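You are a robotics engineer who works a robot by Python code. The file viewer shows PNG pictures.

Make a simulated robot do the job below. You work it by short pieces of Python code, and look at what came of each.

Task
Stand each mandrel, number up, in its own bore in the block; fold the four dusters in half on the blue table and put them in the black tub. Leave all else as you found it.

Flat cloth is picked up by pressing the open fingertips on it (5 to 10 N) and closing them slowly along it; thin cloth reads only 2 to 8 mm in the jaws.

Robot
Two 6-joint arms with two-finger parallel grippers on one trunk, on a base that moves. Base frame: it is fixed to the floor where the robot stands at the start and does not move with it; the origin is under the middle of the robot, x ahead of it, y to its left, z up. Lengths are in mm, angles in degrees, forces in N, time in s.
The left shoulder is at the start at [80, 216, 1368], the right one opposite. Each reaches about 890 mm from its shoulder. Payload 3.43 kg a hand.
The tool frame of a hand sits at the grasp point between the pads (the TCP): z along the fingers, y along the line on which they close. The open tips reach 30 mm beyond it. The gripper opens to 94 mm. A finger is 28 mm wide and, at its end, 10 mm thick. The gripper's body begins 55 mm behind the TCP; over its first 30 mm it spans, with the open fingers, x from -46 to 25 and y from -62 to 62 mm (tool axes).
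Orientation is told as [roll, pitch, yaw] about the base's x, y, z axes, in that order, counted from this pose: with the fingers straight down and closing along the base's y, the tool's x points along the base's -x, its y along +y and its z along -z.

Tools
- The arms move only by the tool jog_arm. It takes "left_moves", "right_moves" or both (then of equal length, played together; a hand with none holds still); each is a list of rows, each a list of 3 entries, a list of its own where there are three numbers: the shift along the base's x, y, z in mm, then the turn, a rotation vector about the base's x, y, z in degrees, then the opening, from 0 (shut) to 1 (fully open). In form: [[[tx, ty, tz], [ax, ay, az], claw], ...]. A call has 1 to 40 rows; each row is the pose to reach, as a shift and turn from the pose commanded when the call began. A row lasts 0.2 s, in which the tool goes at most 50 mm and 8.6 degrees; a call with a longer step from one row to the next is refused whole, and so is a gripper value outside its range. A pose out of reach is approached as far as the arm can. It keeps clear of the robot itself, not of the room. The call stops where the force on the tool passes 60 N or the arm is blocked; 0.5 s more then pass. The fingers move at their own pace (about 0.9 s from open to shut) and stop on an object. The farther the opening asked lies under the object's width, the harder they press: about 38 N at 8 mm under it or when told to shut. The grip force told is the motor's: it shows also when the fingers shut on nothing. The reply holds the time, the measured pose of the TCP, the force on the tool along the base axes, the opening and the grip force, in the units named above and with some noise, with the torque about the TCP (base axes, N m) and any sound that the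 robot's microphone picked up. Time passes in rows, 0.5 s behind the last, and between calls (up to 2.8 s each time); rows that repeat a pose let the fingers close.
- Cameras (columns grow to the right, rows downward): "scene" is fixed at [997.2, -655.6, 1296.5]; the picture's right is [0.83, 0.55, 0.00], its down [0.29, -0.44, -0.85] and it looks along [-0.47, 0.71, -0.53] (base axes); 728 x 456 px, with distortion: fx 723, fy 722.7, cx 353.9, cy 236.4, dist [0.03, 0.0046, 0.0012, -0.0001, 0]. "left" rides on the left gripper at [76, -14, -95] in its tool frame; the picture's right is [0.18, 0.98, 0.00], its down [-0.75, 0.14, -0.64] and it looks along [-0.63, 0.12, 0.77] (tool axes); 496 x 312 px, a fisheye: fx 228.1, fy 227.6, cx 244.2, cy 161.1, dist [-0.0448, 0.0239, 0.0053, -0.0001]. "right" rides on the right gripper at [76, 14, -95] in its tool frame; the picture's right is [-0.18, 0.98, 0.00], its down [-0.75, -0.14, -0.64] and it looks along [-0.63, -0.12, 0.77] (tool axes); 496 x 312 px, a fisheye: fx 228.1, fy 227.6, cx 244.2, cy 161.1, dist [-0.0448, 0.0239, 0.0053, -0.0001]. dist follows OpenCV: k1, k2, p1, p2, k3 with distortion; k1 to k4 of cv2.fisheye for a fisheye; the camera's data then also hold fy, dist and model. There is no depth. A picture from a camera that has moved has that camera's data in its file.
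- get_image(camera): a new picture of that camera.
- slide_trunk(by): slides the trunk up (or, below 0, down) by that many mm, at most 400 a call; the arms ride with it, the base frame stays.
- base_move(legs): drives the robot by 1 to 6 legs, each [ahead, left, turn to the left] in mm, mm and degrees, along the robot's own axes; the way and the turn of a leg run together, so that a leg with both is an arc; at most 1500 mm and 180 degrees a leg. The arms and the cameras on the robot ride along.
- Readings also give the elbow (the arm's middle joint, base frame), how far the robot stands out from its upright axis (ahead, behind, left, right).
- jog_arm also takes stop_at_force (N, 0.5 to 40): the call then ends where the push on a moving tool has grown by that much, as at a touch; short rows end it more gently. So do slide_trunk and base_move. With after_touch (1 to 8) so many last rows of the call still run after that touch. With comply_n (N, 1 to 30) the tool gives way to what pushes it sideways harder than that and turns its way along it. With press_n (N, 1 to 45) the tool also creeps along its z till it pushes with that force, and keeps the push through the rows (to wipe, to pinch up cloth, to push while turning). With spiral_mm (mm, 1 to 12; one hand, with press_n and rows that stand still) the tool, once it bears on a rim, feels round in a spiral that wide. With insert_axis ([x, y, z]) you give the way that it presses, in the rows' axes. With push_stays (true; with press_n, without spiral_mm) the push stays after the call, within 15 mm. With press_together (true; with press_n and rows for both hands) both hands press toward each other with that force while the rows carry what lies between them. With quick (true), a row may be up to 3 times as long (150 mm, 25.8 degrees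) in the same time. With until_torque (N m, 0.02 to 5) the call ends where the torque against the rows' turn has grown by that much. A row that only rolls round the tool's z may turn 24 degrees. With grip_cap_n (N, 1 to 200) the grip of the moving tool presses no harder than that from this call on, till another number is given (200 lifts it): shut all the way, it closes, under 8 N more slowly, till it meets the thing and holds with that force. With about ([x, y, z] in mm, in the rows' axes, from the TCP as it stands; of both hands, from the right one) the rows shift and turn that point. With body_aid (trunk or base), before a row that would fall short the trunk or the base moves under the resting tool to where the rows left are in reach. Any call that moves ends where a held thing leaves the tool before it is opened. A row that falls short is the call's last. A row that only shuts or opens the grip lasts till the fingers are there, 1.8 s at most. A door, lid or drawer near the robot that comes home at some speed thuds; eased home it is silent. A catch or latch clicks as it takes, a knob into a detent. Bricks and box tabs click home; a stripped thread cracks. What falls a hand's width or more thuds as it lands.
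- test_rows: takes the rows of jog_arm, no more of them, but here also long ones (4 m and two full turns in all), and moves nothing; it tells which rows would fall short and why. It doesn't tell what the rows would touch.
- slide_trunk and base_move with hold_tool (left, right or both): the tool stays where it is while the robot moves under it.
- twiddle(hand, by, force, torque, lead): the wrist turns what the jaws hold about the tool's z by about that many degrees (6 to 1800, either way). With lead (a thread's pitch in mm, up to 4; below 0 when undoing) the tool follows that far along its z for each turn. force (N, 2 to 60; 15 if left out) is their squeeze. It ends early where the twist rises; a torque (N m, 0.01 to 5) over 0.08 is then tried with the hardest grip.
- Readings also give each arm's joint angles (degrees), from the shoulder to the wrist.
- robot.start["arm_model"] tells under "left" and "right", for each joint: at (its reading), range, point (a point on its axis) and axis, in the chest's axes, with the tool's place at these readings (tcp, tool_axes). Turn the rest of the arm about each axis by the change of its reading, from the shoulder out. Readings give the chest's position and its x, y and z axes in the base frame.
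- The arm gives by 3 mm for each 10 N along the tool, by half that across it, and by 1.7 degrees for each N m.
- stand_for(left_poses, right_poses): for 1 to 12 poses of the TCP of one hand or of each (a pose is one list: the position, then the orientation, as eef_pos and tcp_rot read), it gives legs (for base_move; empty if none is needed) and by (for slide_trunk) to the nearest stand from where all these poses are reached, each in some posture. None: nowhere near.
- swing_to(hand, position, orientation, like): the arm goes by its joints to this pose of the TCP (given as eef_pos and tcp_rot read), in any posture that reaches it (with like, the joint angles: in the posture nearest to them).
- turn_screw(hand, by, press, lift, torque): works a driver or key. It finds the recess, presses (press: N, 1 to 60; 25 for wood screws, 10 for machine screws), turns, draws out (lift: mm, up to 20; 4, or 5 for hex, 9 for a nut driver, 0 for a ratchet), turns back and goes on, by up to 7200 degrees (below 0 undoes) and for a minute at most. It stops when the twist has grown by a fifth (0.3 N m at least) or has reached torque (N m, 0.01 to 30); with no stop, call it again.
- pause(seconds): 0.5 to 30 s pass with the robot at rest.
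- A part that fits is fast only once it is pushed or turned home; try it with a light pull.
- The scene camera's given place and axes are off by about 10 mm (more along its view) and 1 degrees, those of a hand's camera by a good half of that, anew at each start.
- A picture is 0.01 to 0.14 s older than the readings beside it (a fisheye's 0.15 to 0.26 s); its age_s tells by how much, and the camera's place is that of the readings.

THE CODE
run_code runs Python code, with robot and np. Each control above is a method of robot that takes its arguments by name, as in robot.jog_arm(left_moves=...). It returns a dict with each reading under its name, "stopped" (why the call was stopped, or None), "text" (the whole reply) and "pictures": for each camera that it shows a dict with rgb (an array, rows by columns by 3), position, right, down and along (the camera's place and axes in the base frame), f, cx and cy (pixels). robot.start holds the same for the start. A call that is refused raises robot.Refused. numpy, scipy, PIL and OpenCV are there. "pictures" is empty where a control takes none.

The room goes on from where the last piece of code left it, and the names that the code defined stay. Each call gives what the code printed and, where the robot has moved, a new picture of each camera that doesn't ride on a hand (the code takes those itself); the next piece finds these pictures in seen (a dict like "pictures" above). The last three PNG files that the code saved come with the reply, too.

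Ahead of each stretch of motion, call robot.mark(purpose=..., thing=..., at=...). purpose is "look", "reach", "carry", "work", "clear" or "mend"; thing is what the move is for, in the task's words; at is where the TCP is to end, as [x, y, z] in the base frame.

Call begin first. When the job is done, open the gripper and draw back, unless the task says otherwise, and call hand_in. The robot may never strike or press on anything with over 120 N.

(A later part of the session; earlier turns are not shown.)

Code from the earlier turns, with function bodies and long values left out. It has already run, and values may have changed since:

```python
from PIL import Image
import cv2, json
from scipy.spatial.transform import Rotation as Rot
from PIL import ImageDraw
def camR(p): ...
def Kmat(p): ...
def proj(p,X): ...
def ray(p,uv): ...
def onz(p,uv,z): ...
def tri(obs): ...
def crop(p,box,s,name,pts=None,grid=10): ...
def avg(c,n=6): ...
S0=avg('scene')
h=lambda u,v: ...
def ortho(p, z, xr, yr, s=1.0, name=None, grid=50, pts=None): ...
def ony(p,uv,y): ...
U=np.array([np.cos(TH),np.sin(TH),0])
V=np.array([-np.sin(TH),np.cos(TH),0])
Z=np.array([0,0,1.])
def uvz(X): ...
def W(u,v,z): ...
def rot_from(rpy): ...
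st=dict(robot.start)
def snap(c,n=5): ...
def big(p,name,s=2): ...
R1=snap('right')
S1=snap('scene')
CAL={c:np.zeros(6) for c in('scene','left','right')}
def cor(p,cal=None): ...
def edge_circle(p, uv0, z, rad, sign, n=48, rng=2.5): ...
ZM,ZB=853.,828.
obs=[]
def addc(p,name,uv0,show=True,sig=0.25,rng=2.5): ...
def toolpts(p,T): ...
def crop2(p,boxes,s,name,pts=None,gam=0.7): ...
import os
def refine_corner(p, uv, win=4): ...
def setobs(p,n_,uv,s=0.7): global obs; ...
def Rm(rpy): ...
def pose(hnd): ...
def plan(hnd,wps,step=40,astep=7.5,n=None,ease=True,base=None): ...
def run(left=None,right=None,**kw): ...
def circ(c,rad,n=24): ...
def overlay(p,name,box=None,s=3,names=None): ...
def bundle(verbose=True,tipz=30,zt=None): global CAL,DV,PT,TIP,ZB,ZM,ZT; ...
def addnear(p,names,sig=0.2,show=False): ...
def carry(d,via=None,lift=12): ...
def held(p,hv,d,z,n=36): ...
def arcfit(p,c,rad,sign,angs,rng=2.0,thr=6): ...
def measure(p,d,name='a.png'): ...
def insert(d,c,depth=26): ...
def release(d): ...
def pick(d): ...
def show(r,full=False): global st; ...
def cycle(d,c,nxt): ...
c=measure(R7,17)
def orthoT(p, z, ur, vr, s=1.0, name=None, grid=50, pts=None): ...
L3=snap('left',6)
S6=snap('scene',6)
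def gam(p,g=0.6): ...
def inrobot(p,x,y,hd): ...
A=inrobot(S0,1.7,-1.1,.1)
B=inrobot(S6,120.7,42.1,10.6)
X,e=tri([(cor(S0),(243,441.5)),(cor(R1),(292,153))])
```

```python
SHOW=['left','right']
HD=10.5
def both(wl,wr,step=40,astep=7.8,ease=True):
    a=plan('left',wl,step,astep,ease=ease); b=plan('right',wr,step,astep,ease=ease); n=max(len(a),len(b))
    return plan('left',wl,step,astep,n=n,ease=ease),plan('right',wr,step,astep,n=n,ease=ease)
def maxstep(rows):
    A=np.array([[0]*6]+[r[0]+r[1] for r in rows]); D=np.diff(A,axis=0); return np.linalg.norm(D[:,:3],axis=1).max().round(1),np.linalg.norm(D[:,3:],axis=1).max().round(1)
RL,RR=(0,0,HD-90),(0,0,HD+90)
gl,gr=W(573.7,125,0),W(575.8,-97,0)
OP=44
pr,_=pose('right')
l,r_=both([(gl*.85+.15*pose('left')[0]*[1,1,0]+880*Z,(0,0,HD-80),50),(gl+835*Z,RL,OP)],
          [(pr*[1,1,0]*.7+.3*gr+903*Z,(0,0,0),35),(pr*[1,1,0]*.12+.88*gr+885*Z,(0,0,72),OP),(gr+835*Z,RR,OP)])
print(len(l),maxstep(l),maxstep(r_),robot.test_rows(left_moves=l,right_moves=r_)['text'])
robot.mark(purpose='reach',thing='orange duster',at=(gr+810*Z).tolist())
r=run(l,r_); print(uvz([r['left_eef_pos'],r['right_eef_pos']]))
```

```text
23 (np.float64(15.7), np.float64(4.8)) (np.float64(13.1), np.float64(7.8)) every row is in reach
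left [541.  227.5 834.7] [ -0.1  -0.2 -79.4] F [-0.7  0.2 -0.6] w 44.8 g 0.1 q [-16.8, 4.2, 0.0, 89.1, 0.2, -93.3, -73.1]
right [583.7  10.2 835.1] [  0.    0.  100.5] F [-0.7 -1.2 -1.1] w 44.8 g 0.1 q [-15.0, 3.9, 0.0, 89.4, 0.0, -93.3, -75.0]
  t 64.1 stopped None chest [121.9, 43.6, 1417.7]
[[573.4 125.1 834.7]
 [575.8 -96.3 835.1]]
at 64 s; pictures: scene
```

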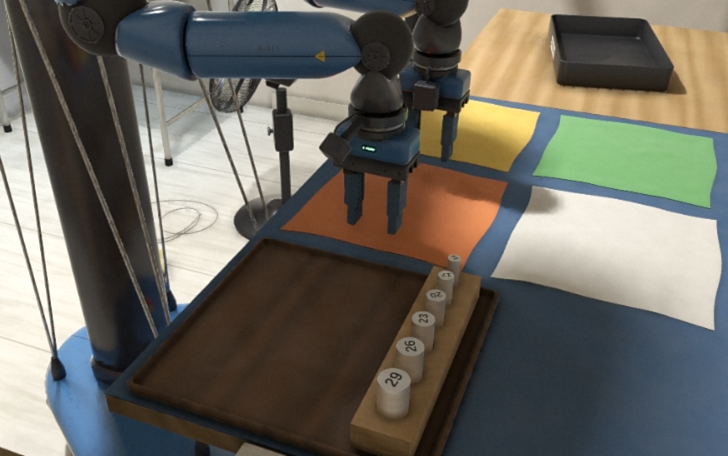

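```python
La=snap('left',5);Ra=snap('right',5)
def duo(La,Ra,name,s=2):
    im=Image.fromarray(np.hstack([La['rgb'],Ra['rgb']])); im.resize((int(im.width*s),int(im.height*s)),Image.BICUBIC).save(name)
duo(La,Ra,'a.png',1.6)
cp=[uvz(PT[k])[0] for k in PT if k[0]=='c']
orthoT(La,ZT,(400,800),(-170,250),2,'b.png',pts=cp);orthoT(Ra,ZT,(400,800),(-200,220),2,'c.png',pts=cp);
```

```text
at 64 s; pictures: a.png, b.png, c.png
```

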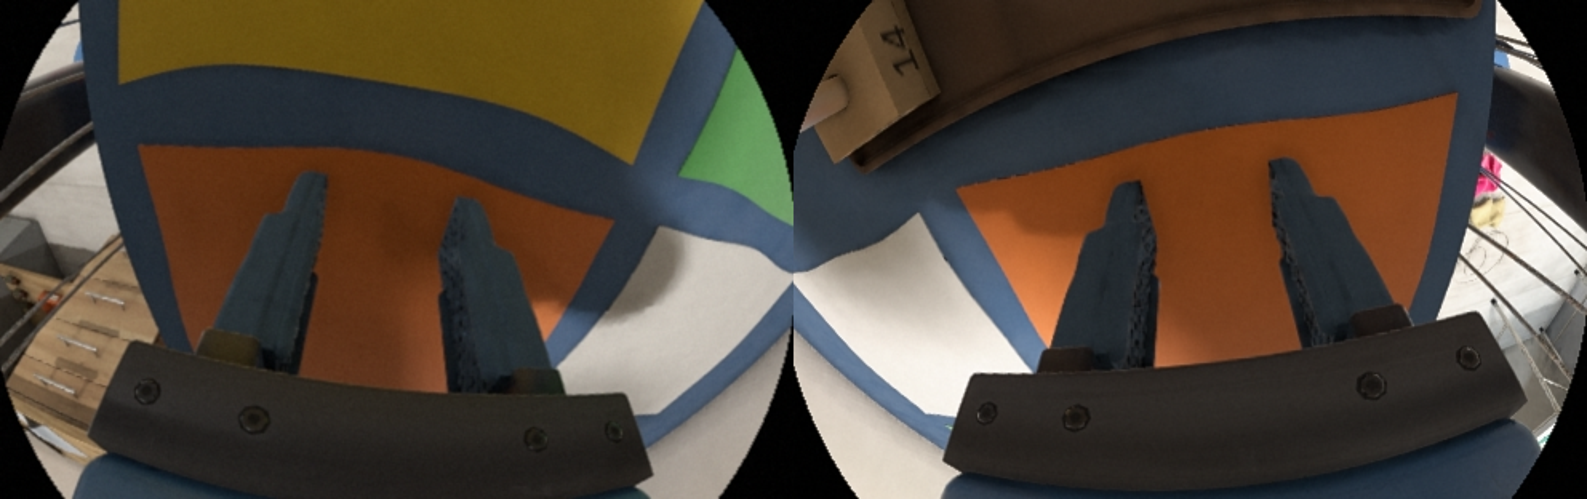

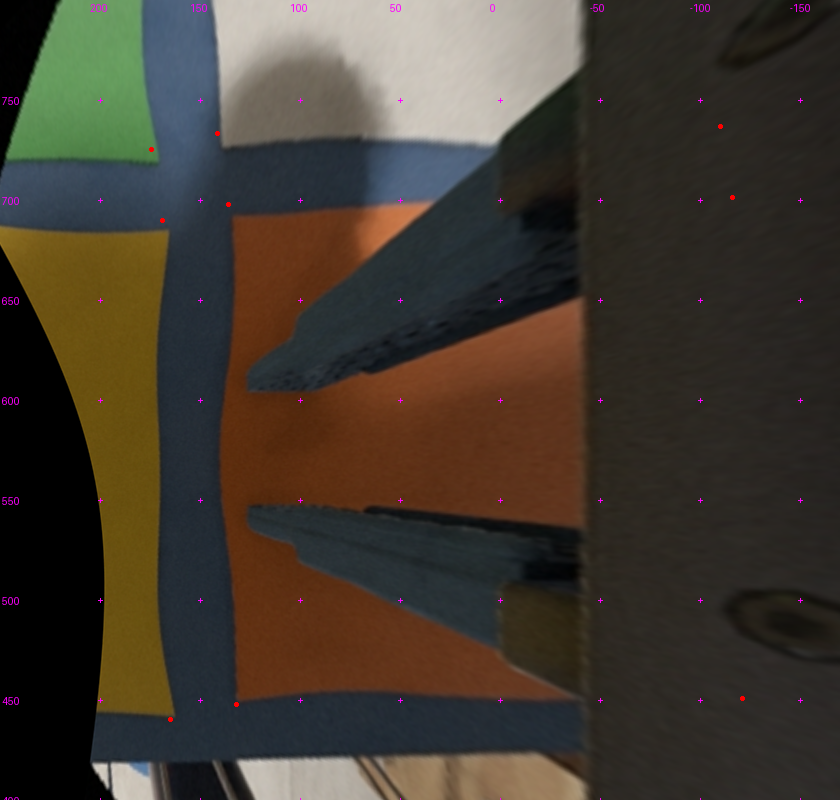

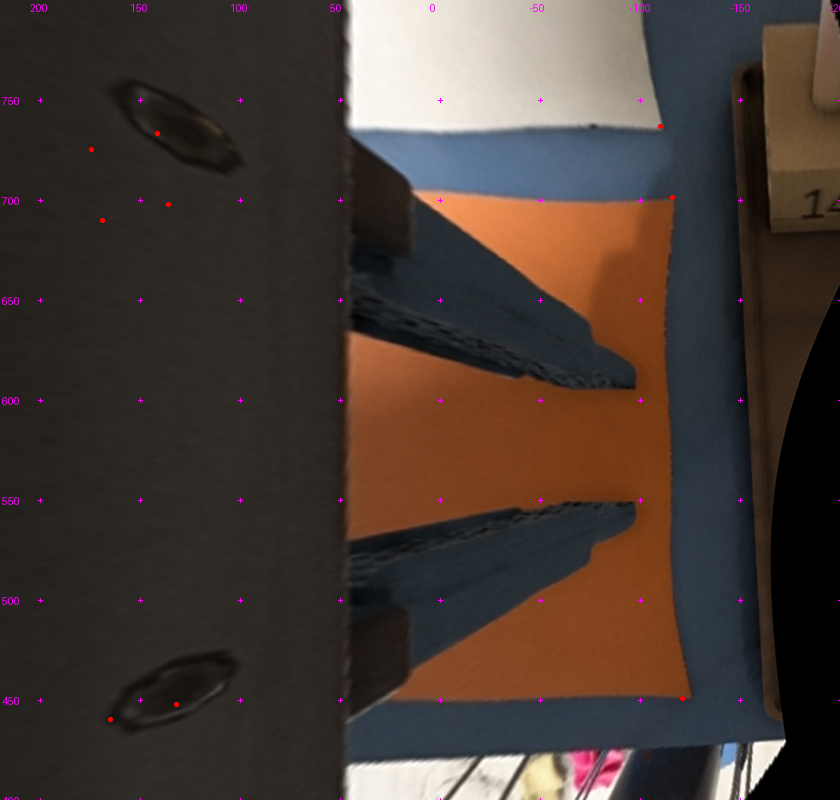

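```python
def addcorners(p,d,sig=0.5):
    for n_,(u,v) in d.items():
        uv0=proj(cor(p),W(u,v,ZT))[0]; c=refine_corner(p,uv0,5); print(n_,c-uv0)
        obs.append((p,n_,c if np.linalg.norm(c-uv0)<1.8 else uv0,sig))
addcorners(La,dict(coFL=(692.3,133.7),coNL=(450.3,131.3),cwNL=(726.5,139.3),cgNR=(719.3,170.7),cyFR=(685,165.5),cyNR=(442,162.5)))
addcorners(Ra,dict(coFR=(700.5,-117.3),coNR=(451.5,-125.7),cwNR=(735.7,-111.3)))
bundle()
for k in PT:
    if k[0]=='c': print(k,uvz(PT[k]))
```

```text
coFL [ 0.1 -0.4]
coNL [-0.4 -0.7]
cwNL [-0.4  0.3]
cgNR [-0.1 -0.1]
cyFR [-0.  -0.3]
cyNR [ 0.2 -0.5]
coFR [0.2 0.5]
coNR [0.1 0.1]
cwNR [-0.2  0.2]
scene [ 5.27  4.02 -7.91 -0.99 -0.63 -1.  ] sd [1.14 1.02 1.25 0.07 0.08 0.08]
left [ 2.11 -2.53  6.48  0.55 -0.07 -0.63] sd [0.46 0.54 0.76 0.19 0.14 0.1 ]
right [-9.97  0.32 10.95 -0.2   0.15 -0.02] sd [0.35 0.43 0.58 0.15 0.12 0.08]
ZM ZB ZT tip [842.13 816.44 779.75  29.96  13.62   0.26   1.03   0.7 ] [0.51 0.53 0.71 0.3  0.14 0.43 0.01 0.08] cost 78.14533554164967 305
[[-4.42 -4.52 -5.15  0.19 -0.3   0.11]
 [ 0.29 -0.03  0.05  0.    0.03 -0.02]
 [ 0.09 -0.14  0.07  0.02  0.01 -0.01]
 [-0.26 -0.05  0.28 -0.   -0.07 -0.03]
 [-1.99 -3.65 -1.3   0.11 -0.14  0.32]
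 [-0.06 -0.09  0.41 -0.01 -0.02 -0.01]
 [-0.02  0.12 -0.05 -0.    0.01 -0.02]
 [-0.03 -0.01  0.09 -0.   -0.   -0.  ]
 [ 0.01  0.04 -0.05  0.    0.   -0.  ]
 [ 0.21  0.16 -0.76 -0.    0.04 -0.01]
 [ 0.12 -0.04  0.14  0.    0.01  0.02]]
b14 [730.6  -59.42 816.44] [0.37 0.51]
b17 [738.45 -93.14 816.44] [0.41 0.56]
b20 [ 746.57 -129.39  816.44] [0.31 0.35]
b23 [ 755.64 -168.69  816.44] [0.29 0.32]
b26 [ 765.28 -210.94  816.44] [0.29 0.28]
b29 [ 775.51 -256.22  816.44] [0.35 0.35]
m14 [ 613.74 -227.72  842.13] [0.45 0.46]
m17 [ 584.97 -105.2   842.13] [0.37 0.41]
m20 [ 645.6  -103.15  842.13] [0.31 0.36]
m23 [ 724.04 -280.99  842.13] [0.28 0.28]
m26 [ 534.76 -188.05  842.13] [0.45 0.46]
m29 [ 677.74 -277.78  842.13] [0.26 0.27]
  out scene coNR [-0.62  2.21]
  out left cwNR [-2.53 -0.47]
  out right tip [2.53 0.71]
cgFL [[969.7 433.7 779.8]]
cgFR [[972.1 181.3 779.8]]
cgNL [[719.5 426.8 779.8]]
cgNR [[723.  172.8 779.8]]
coFL [[695.5 134.8 779.8]]
coFR [[ 700.9 -116.6  779.8]]
coNL [[447.5 131.5 779.8]]
coNR [[ 451.2 -125.3  779.8]]
cwFL [[981.1 147.6 779.8]]
cwFR [[ 984.3 -105.   779.8]]
cwNL [[730.8 140.3 779.8]]
cwNR [[ 736.2 -110.8  779.8]]
cyFL [[683.9 421.2 779.8]]
cyFR [[687.6 167.3 779.8]]
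cyNR [[439.5 163.1 779.8]]
at 64 s; pictures: none, as the robot has not moved
```

```python
ZC=ZT+30
def tuv(): return uvz([st['left_eef_pos'],st['right_eef_pos']])
def pinch(thing,op=OP,n=7,f=8,still=3):
    robot.mark(purpose='work',thing=thing,at=list(st['right_eef_pos']))
    ws=[op/94]*still+list(np.linspace(op,0,n+1)[1:]/94)
    rows=[[[0,0,0],[0,0,0],float(w)] for w in ws]
    r=run(rows,rows,press_n=f); print(tuv()); return r
l,r_=both([(W(572.2,124,ZC+2),RL,OP)],[(W(576,-97,ZC+2),RR,OP)],step=10)
r=run(l,r_)
r=pinch('orange duster')
La=snap('left',3);Ra=snap('right',3);duo(La,Ra,'a.png',1.6)
```

```text
left [539.8 226.7 812.4] [  0.3   0.  -79.9] F [ 0.9 -0.1 -0.1] w 44.8 g 0.0 q [-17.1, 4.2, 0.0, 85.1, -0.1, -88.9, -73.3]
right [584.1   9.3 812. ] [  0.    0.1 100.4] F [ 0.9 -1.6 -0.5] w 43.2 g 0.1 q [-14.9, 4.3, 0.0, 84.8, 0.0, -89.2, -75.0]
  t 65.8 stopped None chest [121.7, 43.5, 1417.6]
left [539.7 226.2 811.3] [  0.4  -0.1 -79.6] F [-0.5 -0.4  9.3] w 2.4 g 36.8 q [-17.1, 4.4, 0.0, 84.5, 0.0, -88.6, -73.0]
right [583.7   9.3 811.7] [ -0.3  -0.2 100.3] F [-0.8 -1.7  7.4] w 2.4 g 38.2 q [-14.7, 4.3, 0.0, 84.7, 0.1, -88.7, -75.0]
  t 70.6 stopped None chest [119.8, 43.4, 1417.7]
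{'left_mean force': [-1.17, -0.2, 7.64], 'right_mean force': [-0.36, -2.45, 7.93]}
[[571.9 124.1 811.3]
 [575.6 -97.2 811.7]]
at 71 s; pictures: scene, a.png
```

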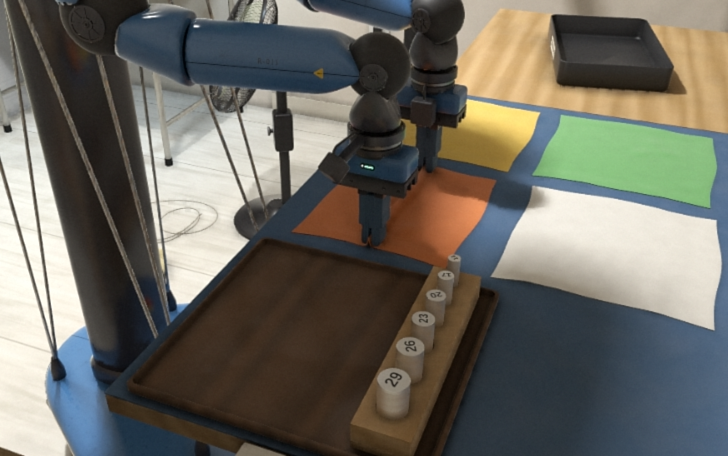

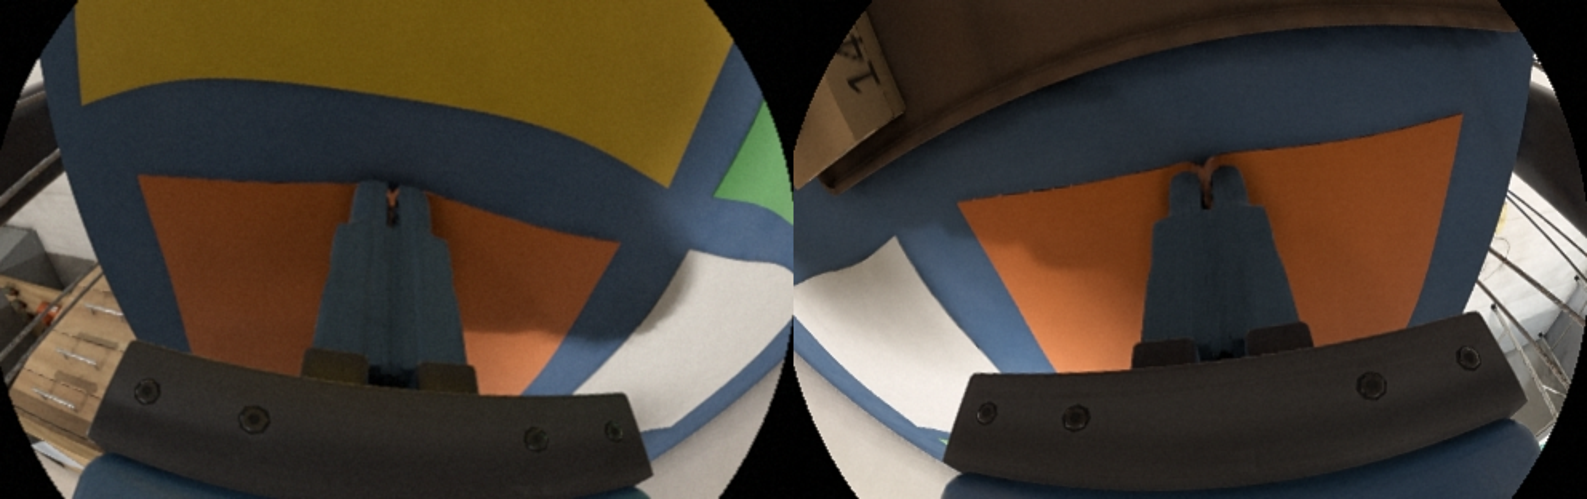

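```python
def ortho2(La,Ra,z,ur,vl,vr,name,s=2,pts=None):
    orthoT(La,z,ur,vl,s,'t1.png',pts=pts);orthoT(Ra,z,ur,vr,s,'t2.png',pts=pts)
    Image.fromarray(np.hstack([np.array(Image.open('t1.png')),np.array(Image.open('t2.png'))])).save(name); os.remove('t1.png');os.remove('t2.png')
cp=[uvz(PT[k])[0] for k in PT if k[0]=='c']
ortho2(La,Ra,ZT,(420,760),(0,200),(-180,20),'a.png',3,cp)
Sa=snap('scene',5); crop(Sa,(260,130,530,300),5,'b.png')
```

```text
at 71 s; pictures: a.png, b.png
```

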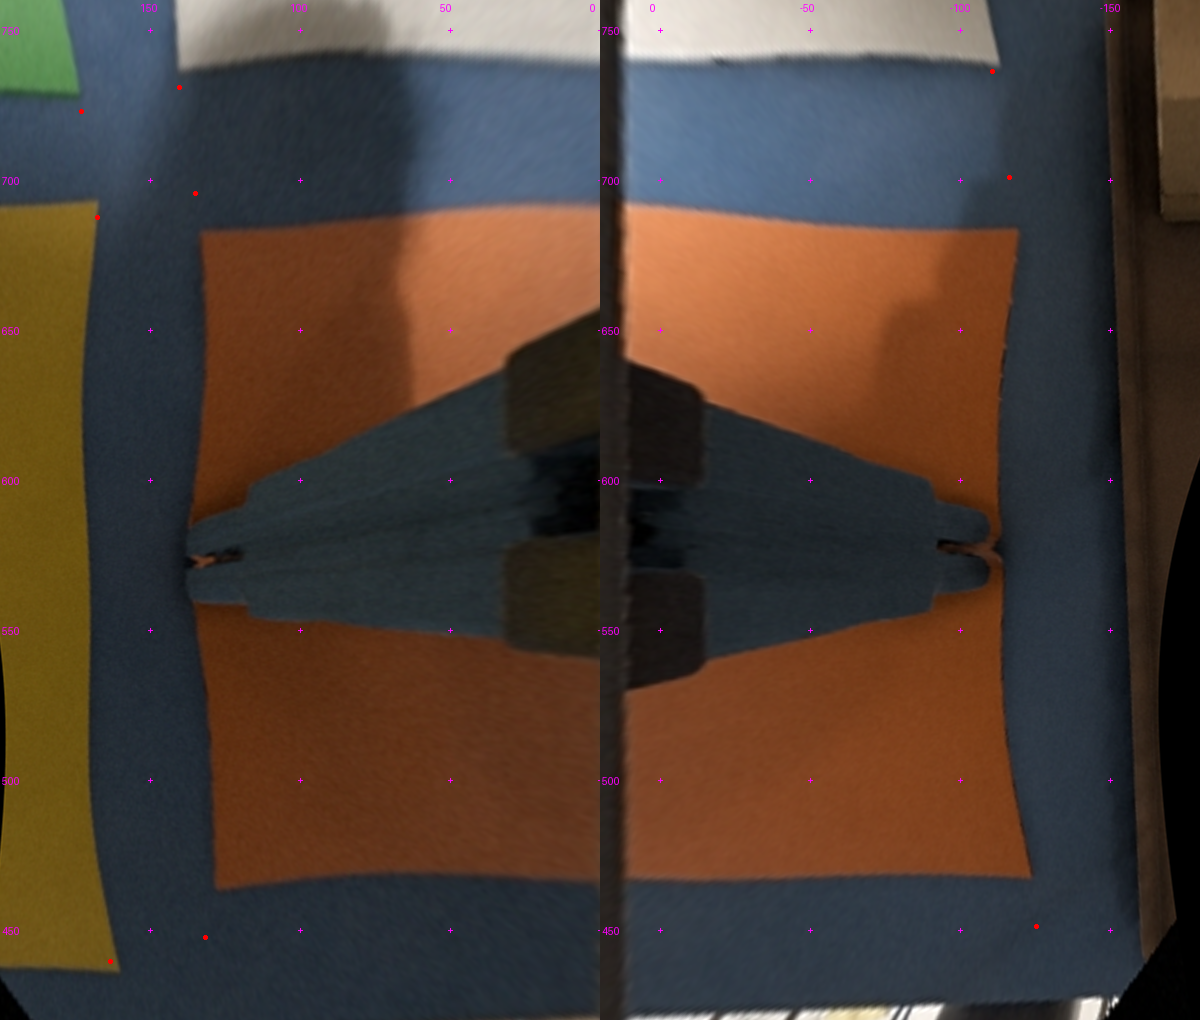

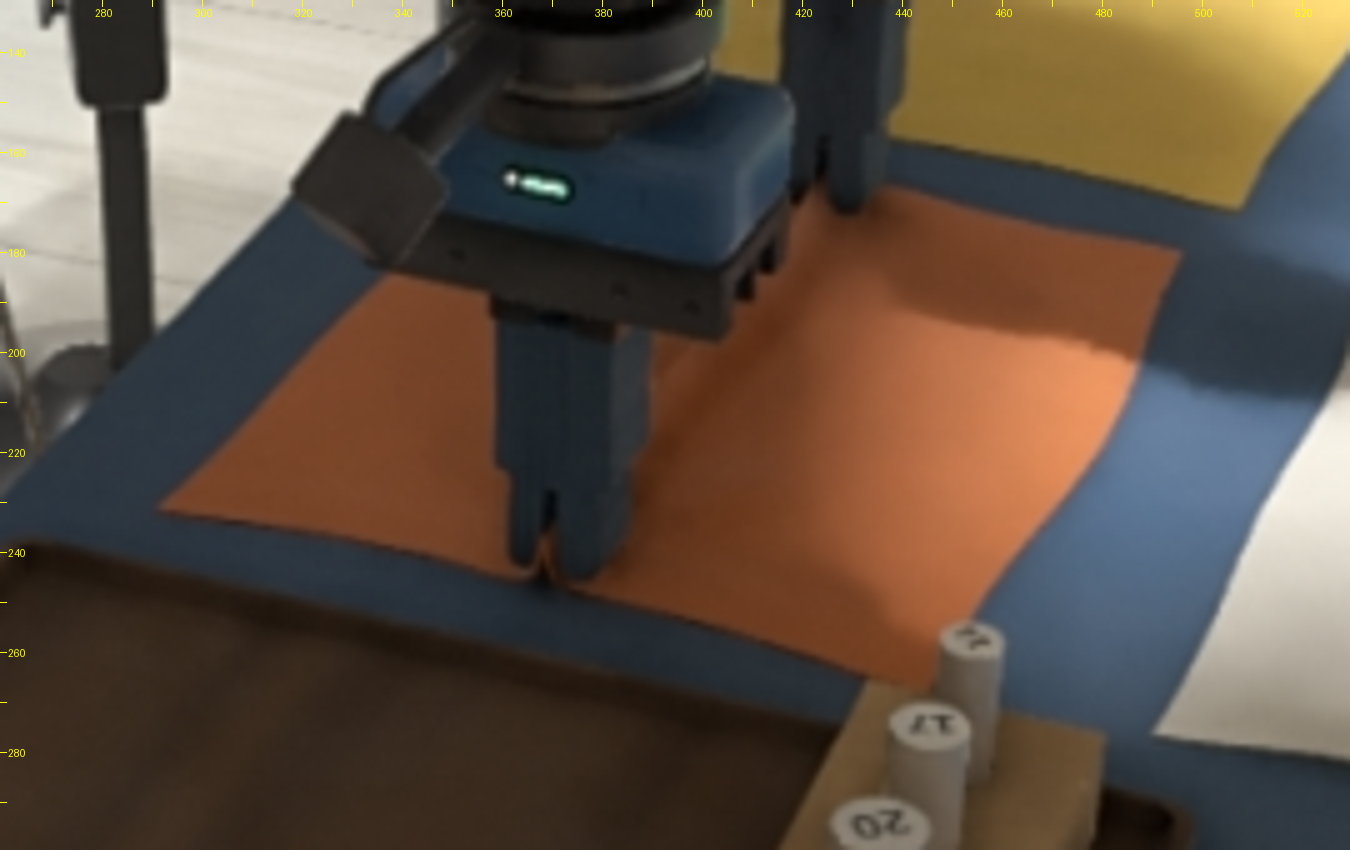

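```python
def rel(pts,w=None,step=22,ease=True,rot=None):
    # same shifts (du,dv,dz) for both hands
    pl,pr=pose('left')[0],pose('right')[0]
    wl=[(pl+W(*p),None,w) for p in pts]; wr=[(pr+W(*p),None,w) for p in pts]
    return both(wl,wr,step=step,ease=ease)
l,r_=rel([(0,0,40),(20,0,122)],step=18)
print(robot.test_rows(left_moves=l,right_moves=r_)['text'])
robot.mark(purpose='work',thing='orange duster',at=(pose('right')[0]+W(20,0,122)).tolist())
r=run(l,r_); print(tuv())
```

```text
every row is in reach
left [559.9 229.7 929.5] [  0.2   0.  -79.7] F [-0.4  0.  -0.6] w 2.4 g 36.8 q [-16.3, 8.2, 0.0, 101.2, 0.0, -109.2, -73.9]
right [604.   12.6 931.1] [ -0.2  -0.2 100.3] F [ 0.6 -1.1 -1.2] w 2.4 g 37.8 q [-14.0, 8.2, 0.0, 101.5, 0.1, -109.4, -75.7]
  t 73.0 stopped None chest [121.9, 43.5, 1417.7]
[[592.4 123.8 929.5]
 [596.2 -97.7 931.1]]
at 73 s; pictures: scene
```

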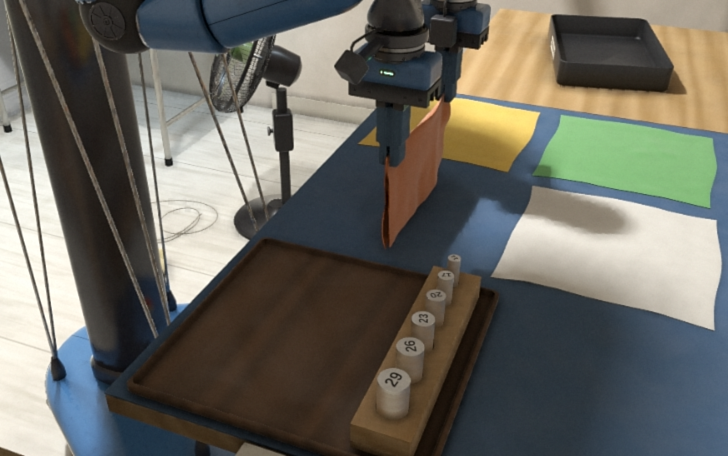

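```python
La=snap('left',3);Ra=snap('right',3);duo(La,Ra,'a.png',1.6)
Sa=snap('scene',5); crop(Sa,(280,70,540,290),4,'b.png',proj(cor(Sa),[W(596,-120,ZT),W(592,135,ZT),W(596,-120,ZT+20)]))
```

```text
at 74 s; pictures: a.png, b.png
```

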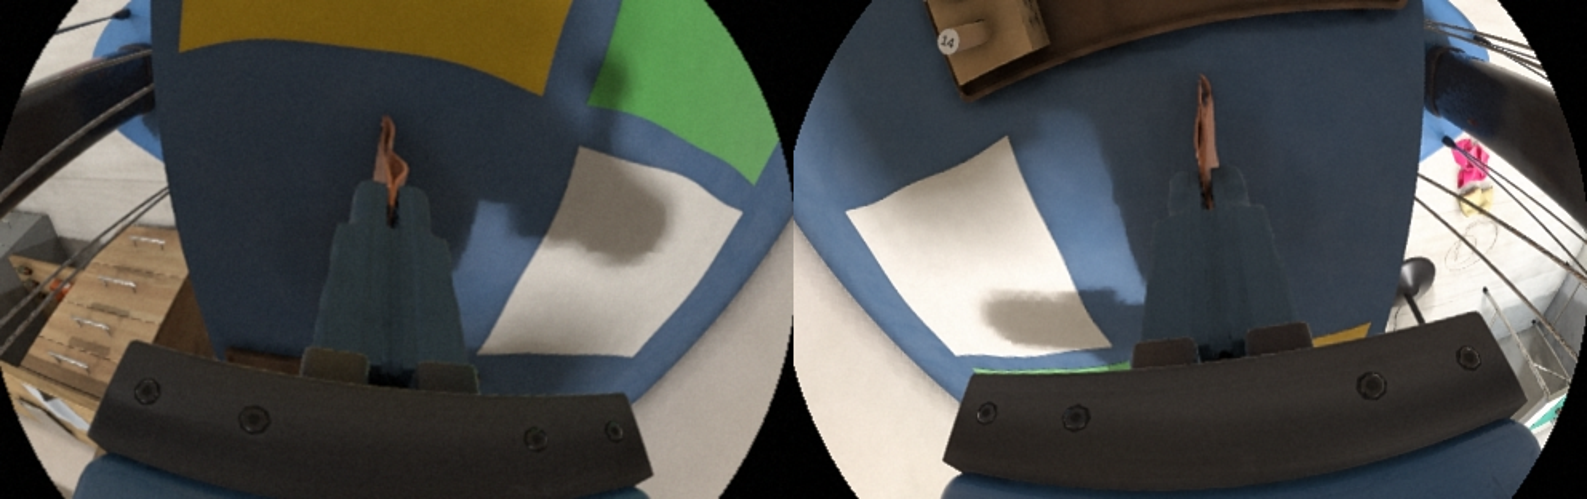

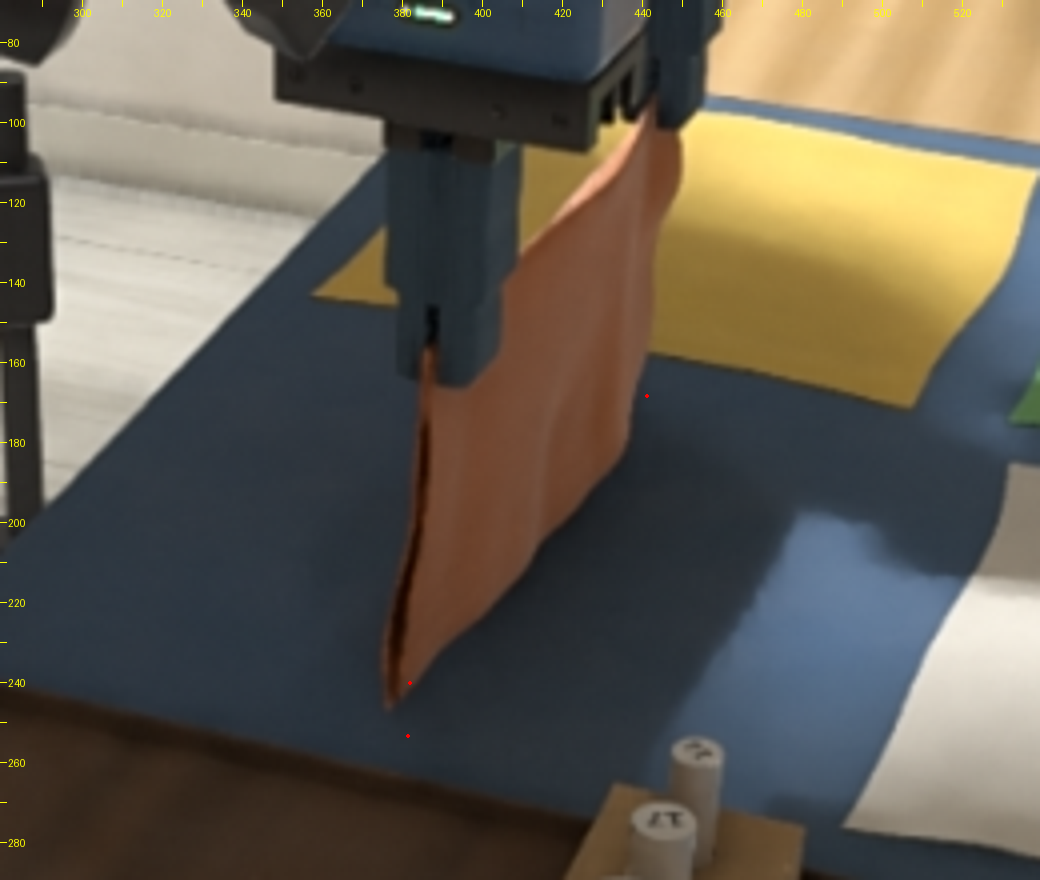

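```python
l,r_=rel([(30,0,0),(22,0,-10),(-3,0,-32),(-50,0,-75),(-98,0,-114)],step=16)
robot.mark(purpose='work',thing='orange duster',at=(pose('right')[0]+W(-98,0,-114)).tolist())
r=run(l,r_); print(tuv())
La=snap('left',3);Ra=snap('right',3);duo(La,Ra,'a.png',1.6)
Sa=snap('scene',5); crop(Sa,(260,130,530,300),5,'b.png')
```

```text
left [463.5 212.2 816.5] [  0.3   0.  -79.7] F [ 0.5 -0.5  0.9] w 2.4 g 36.4 q [-21.4, -7.6, 0.0, 98.5, -0.1, -90.6, -68.8]
right [507.3  -5.1 817.2] [ -0.3  -0.1 100.3] F [ 0.5 -2.   0.8] w 2.4 g 38.1 q [-18.6, -7.9, 0.0, 98.9, 0.0, -90.7, -71.2]
  t 77.6 stopped None chest [121.6, 43.4, 1417.7]
[[494.4 124.2 816.5]
 [497.9 -97.5 817.2]]
at 78 s; pictures: scene, a.png, b.png
```

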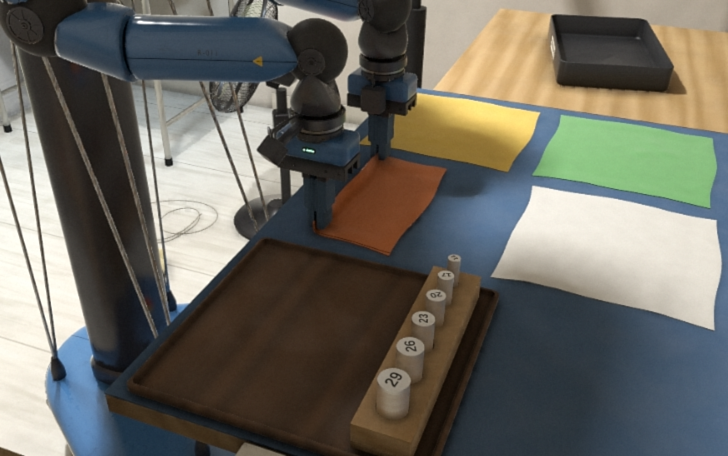

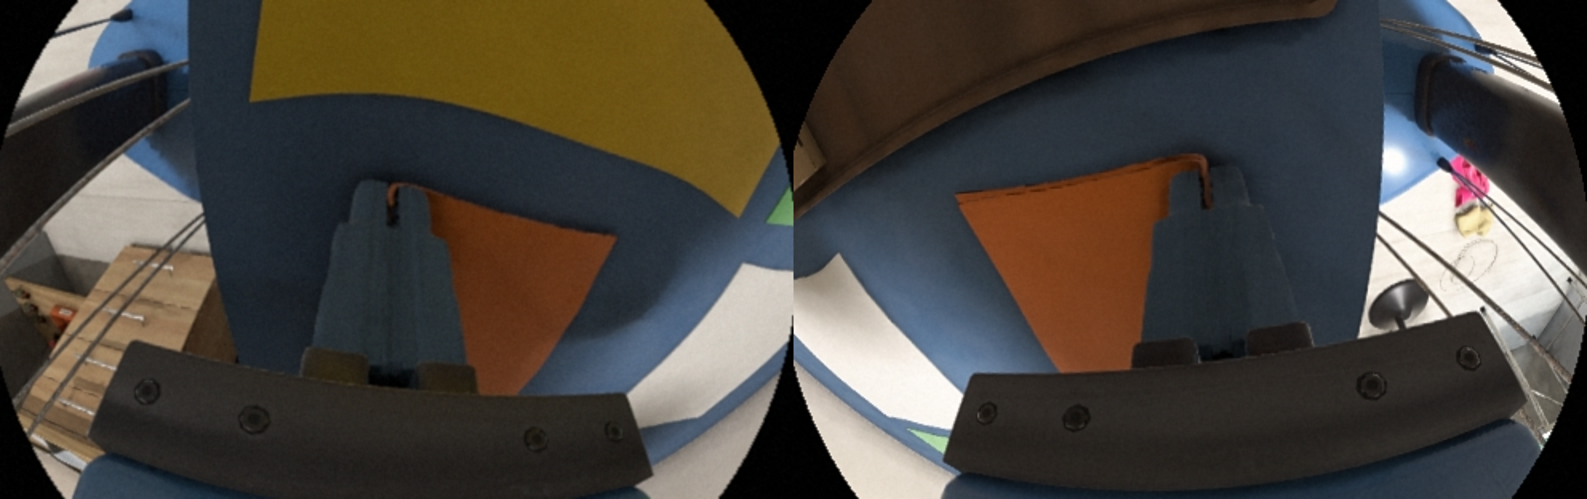

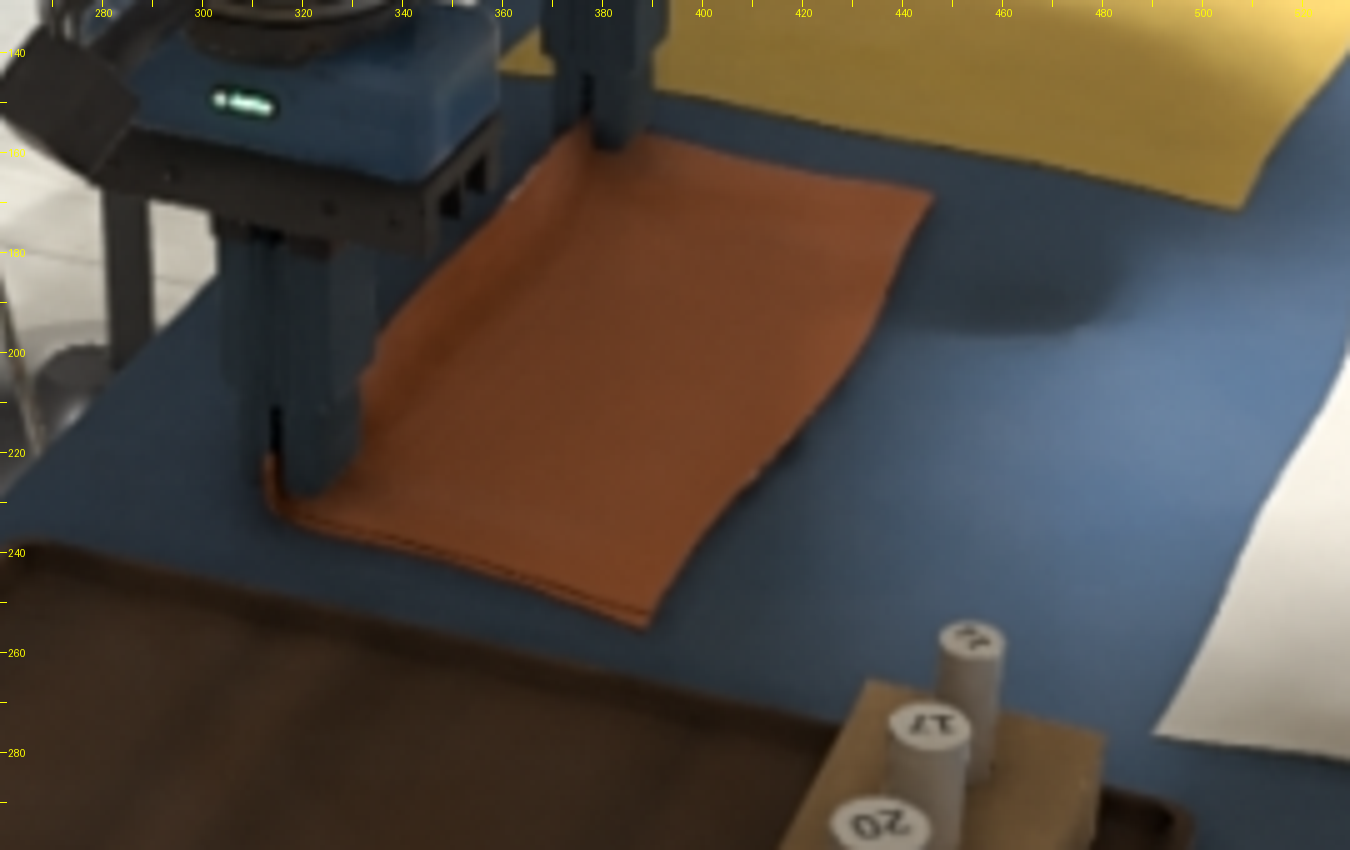

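```python
def letgo(thing,up=42,du=-10,op=OP,dirn=None):
    d=U if dirn is None else dirn
    robot.mark(purpose='clear',thing=thing,at=(pose('right')[0]+du*d+up*Z).tolist())
    rows=[[(du*a*d+b*Z).tolist(),[0,0,0],w/94] for a,b,w in((0,0,op*.5),(.5,1,op),(1,3,op),(1,12,op),(1,up*.65,op),(1,up,op))]
    r=run(rows,rows); print(tuv()); return r
r=letgo('orange duster')
```

```text
left [453.5 210.4 857.5] [  0.3   0.2 -79.7] F [ 0.6  0.5 -0.4] w 44.4 g 0.1 q [-22.3, -9.2, 0.0, 107.4, -0.3, -98.0, -68.0]
right [497.1  -7.4 858.9] [ -0.3  -0.1 100.3] F [ 2.  -2.3 -1.8] w 44.4 g 0.0 q [-19.1, -9.7, 0.0, 108.1, 0.0, -98.0, -70.7]
  t 79.7 stopped None chest [121.7, 43.5, 1417.6]
[[484.2 124.2 857.5]
 [487.4 -97.9 858.9]]
at 80 s; pictures: scene
```

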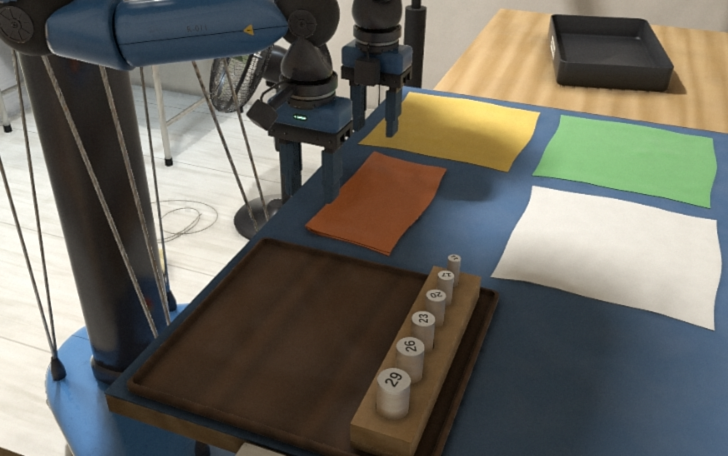

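```python
La=snap('left',3);Ra=snap('right',3)
ortho2(La,Ra,ZT+2,(420,700),(-20,200),(-180,40),'a.png',3)
Sa=snap('scene',5); crop(Sa,(260,130,530,300),5,'b.png')
ortho2(La,Ra,282,(-250,500),(-400,400),(-400,400),'c.png',0.9)
```

```text
at 80 s; pictures: a.png, b.png, c.png
```

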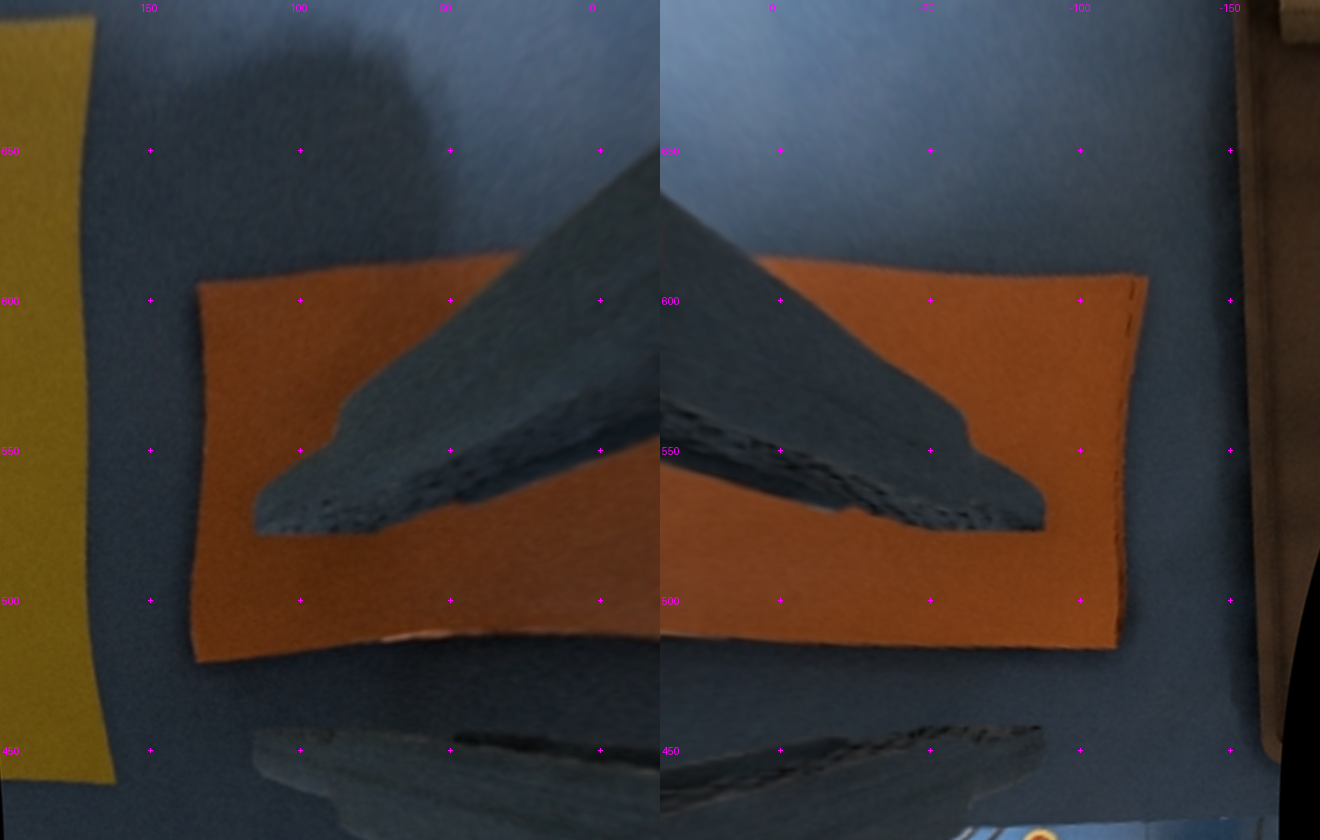

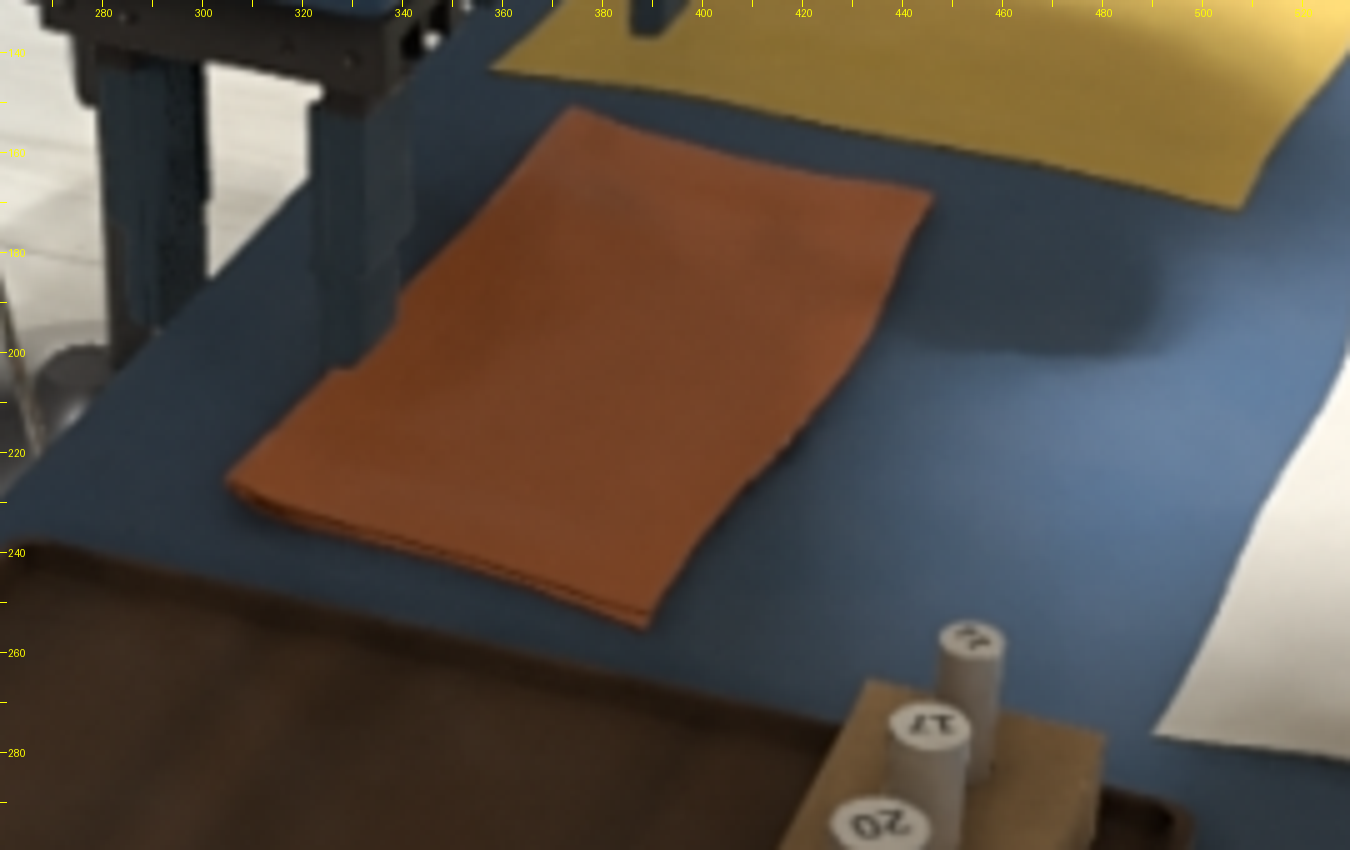

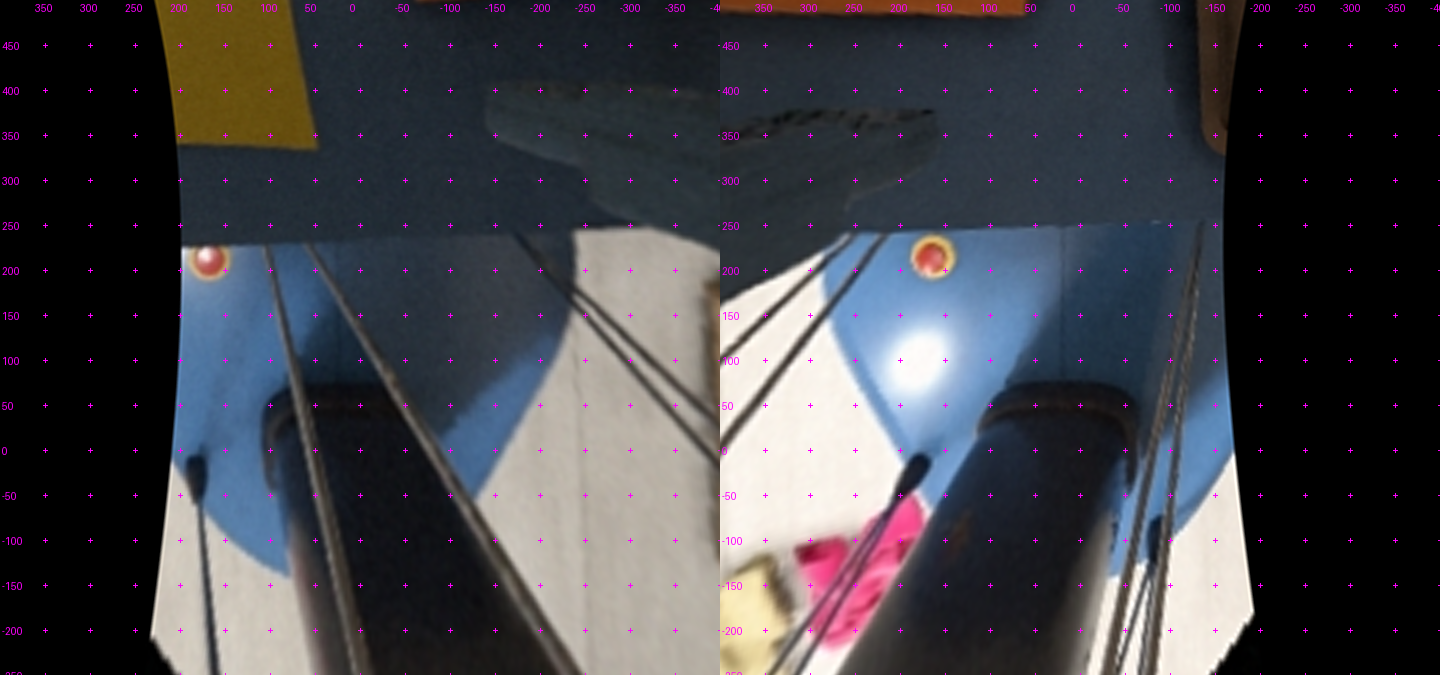

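```python
def baseuv(): 
    x,y,hd=st['robot x, y, heading']; return np.r_[uvz([x,y,0])[0,:2],hd]
print(baseuv())
gl,gr=W(856.3,135,0),W(860.2,-88,0)
robot.mark(purpose='reach',thing='white duster',at=(gr+ZC*Z).tolist())
show(robot.base_move(legs=[[95,0,0]])); print(baseuv(),tuv())
```

```text
[126.4  19.4  10.6]
left [543.8 227.2 858.7] [  0.3   0.2 -79.7] F [-0.4 -0.2 -0.5] w 44.4 g 0.1 q [-22.3, -9.2, 0.0, 107.5, -0.3, -98.2, -68.0]
right [587.9   9.9 859.4] [  0.   -0.4 100.3] F [ 2.6 -1.3 -0.8] w 44.4 g 0.0 q [-18.9, -9.4, 0.0, 107.8, 0.4, -98.3, -70.8]
  t 81.3 stopped None chest [211.1, 60.0, 1417.7]
[222.4  21.   10.6] [[576.1 124.3 858.7]
 [579.9 -97.4 859.4]]
at 81 s; pictures: scene
```

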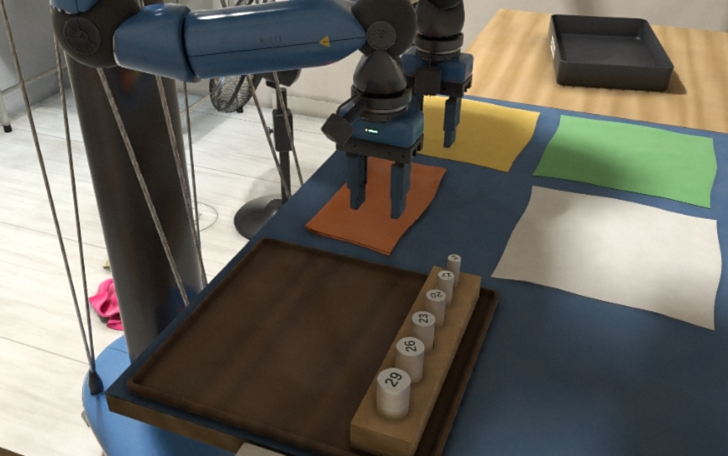

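```python
assert not st['stopped']
l,r_=both([(gl+893*Z,RL,OP)],[(gr+893*Z,RR,OP)],step=42)
t=robot.test_rows(left_moves=l,right_moves=r_)['text']; print(t)
if t.startswith('every'):
    run(l,r_); show(robot.slide_trunk(by=-60)); print(tuv())
```

```text
every row is in reach
left [818.8 288.8 892.9] [ -0.1   0.2 -79.7] F [-0.1 -0.6  0.3] w 44.4 g 0.0 q [-10.4, 38.0, 0.0, 48.4, -0.2, -86.5, -79.8]
right [863.4  70.  892.7] [  0.1   0.1 100.3] F [-0.4 -1.7 -1.3] w 44.4 g 0.1 q [-10.7, 39.2, 0.0, 46.1, 0.0, -85.4, -79.1]
  t 83.6 stopped None chest [213.1, 60.4, 1417.7]
left [818.9 289.  832.4] [ -0.1   0.2 -79.7] F [-0.3 -1.  -0.9] w 44.4 g 0.0 q [-10.4, 37.9, 0.0, 48.4, -0.2, -86.4, -79.8]
right [863.1  70.3 832.6] [  0.1   0.1 100.3] F [ 2.3 -1.8 -3.2] w 44.4 g 0.1 q [-10.8, 39.1, 0.0, 46.3, 0.0, -85.5, -79.0]
  t 84.9 stopped None chest [213.4, 60.5, 1357.8]
[[857.9 134.9 832.4]
 [861.5 -88.2 832.6]]
at 85 s; pictures: scene
```

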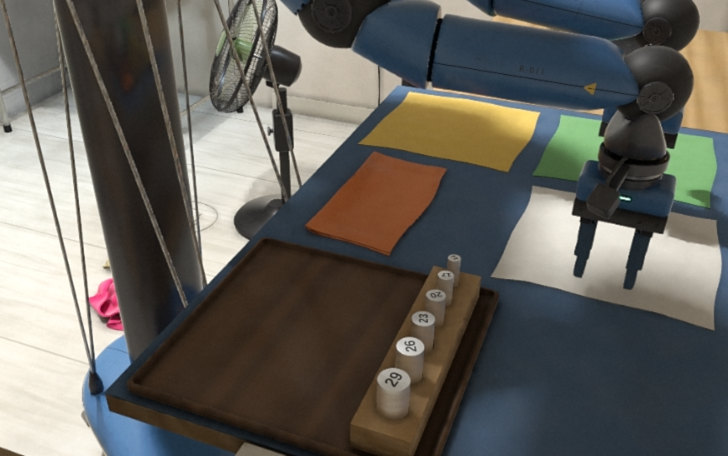

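```python
La=snap('left',3);Ra=snap('right',3)
def marks(): return [uvz(PT[k])[0] for k in PT if k[0]=='c']+list(tuv())
ortho2(La,Ra,ZT,(700,1020),(10,210),(-160,40),'a.png',3,marks()); print(La['position'],tuv())
```

```text
[791.8 361.5 925.7] [[857.9 134.9 832.4]
 [861.5 -88.2 832.6]]
at 85 s; pictures: a.png
```

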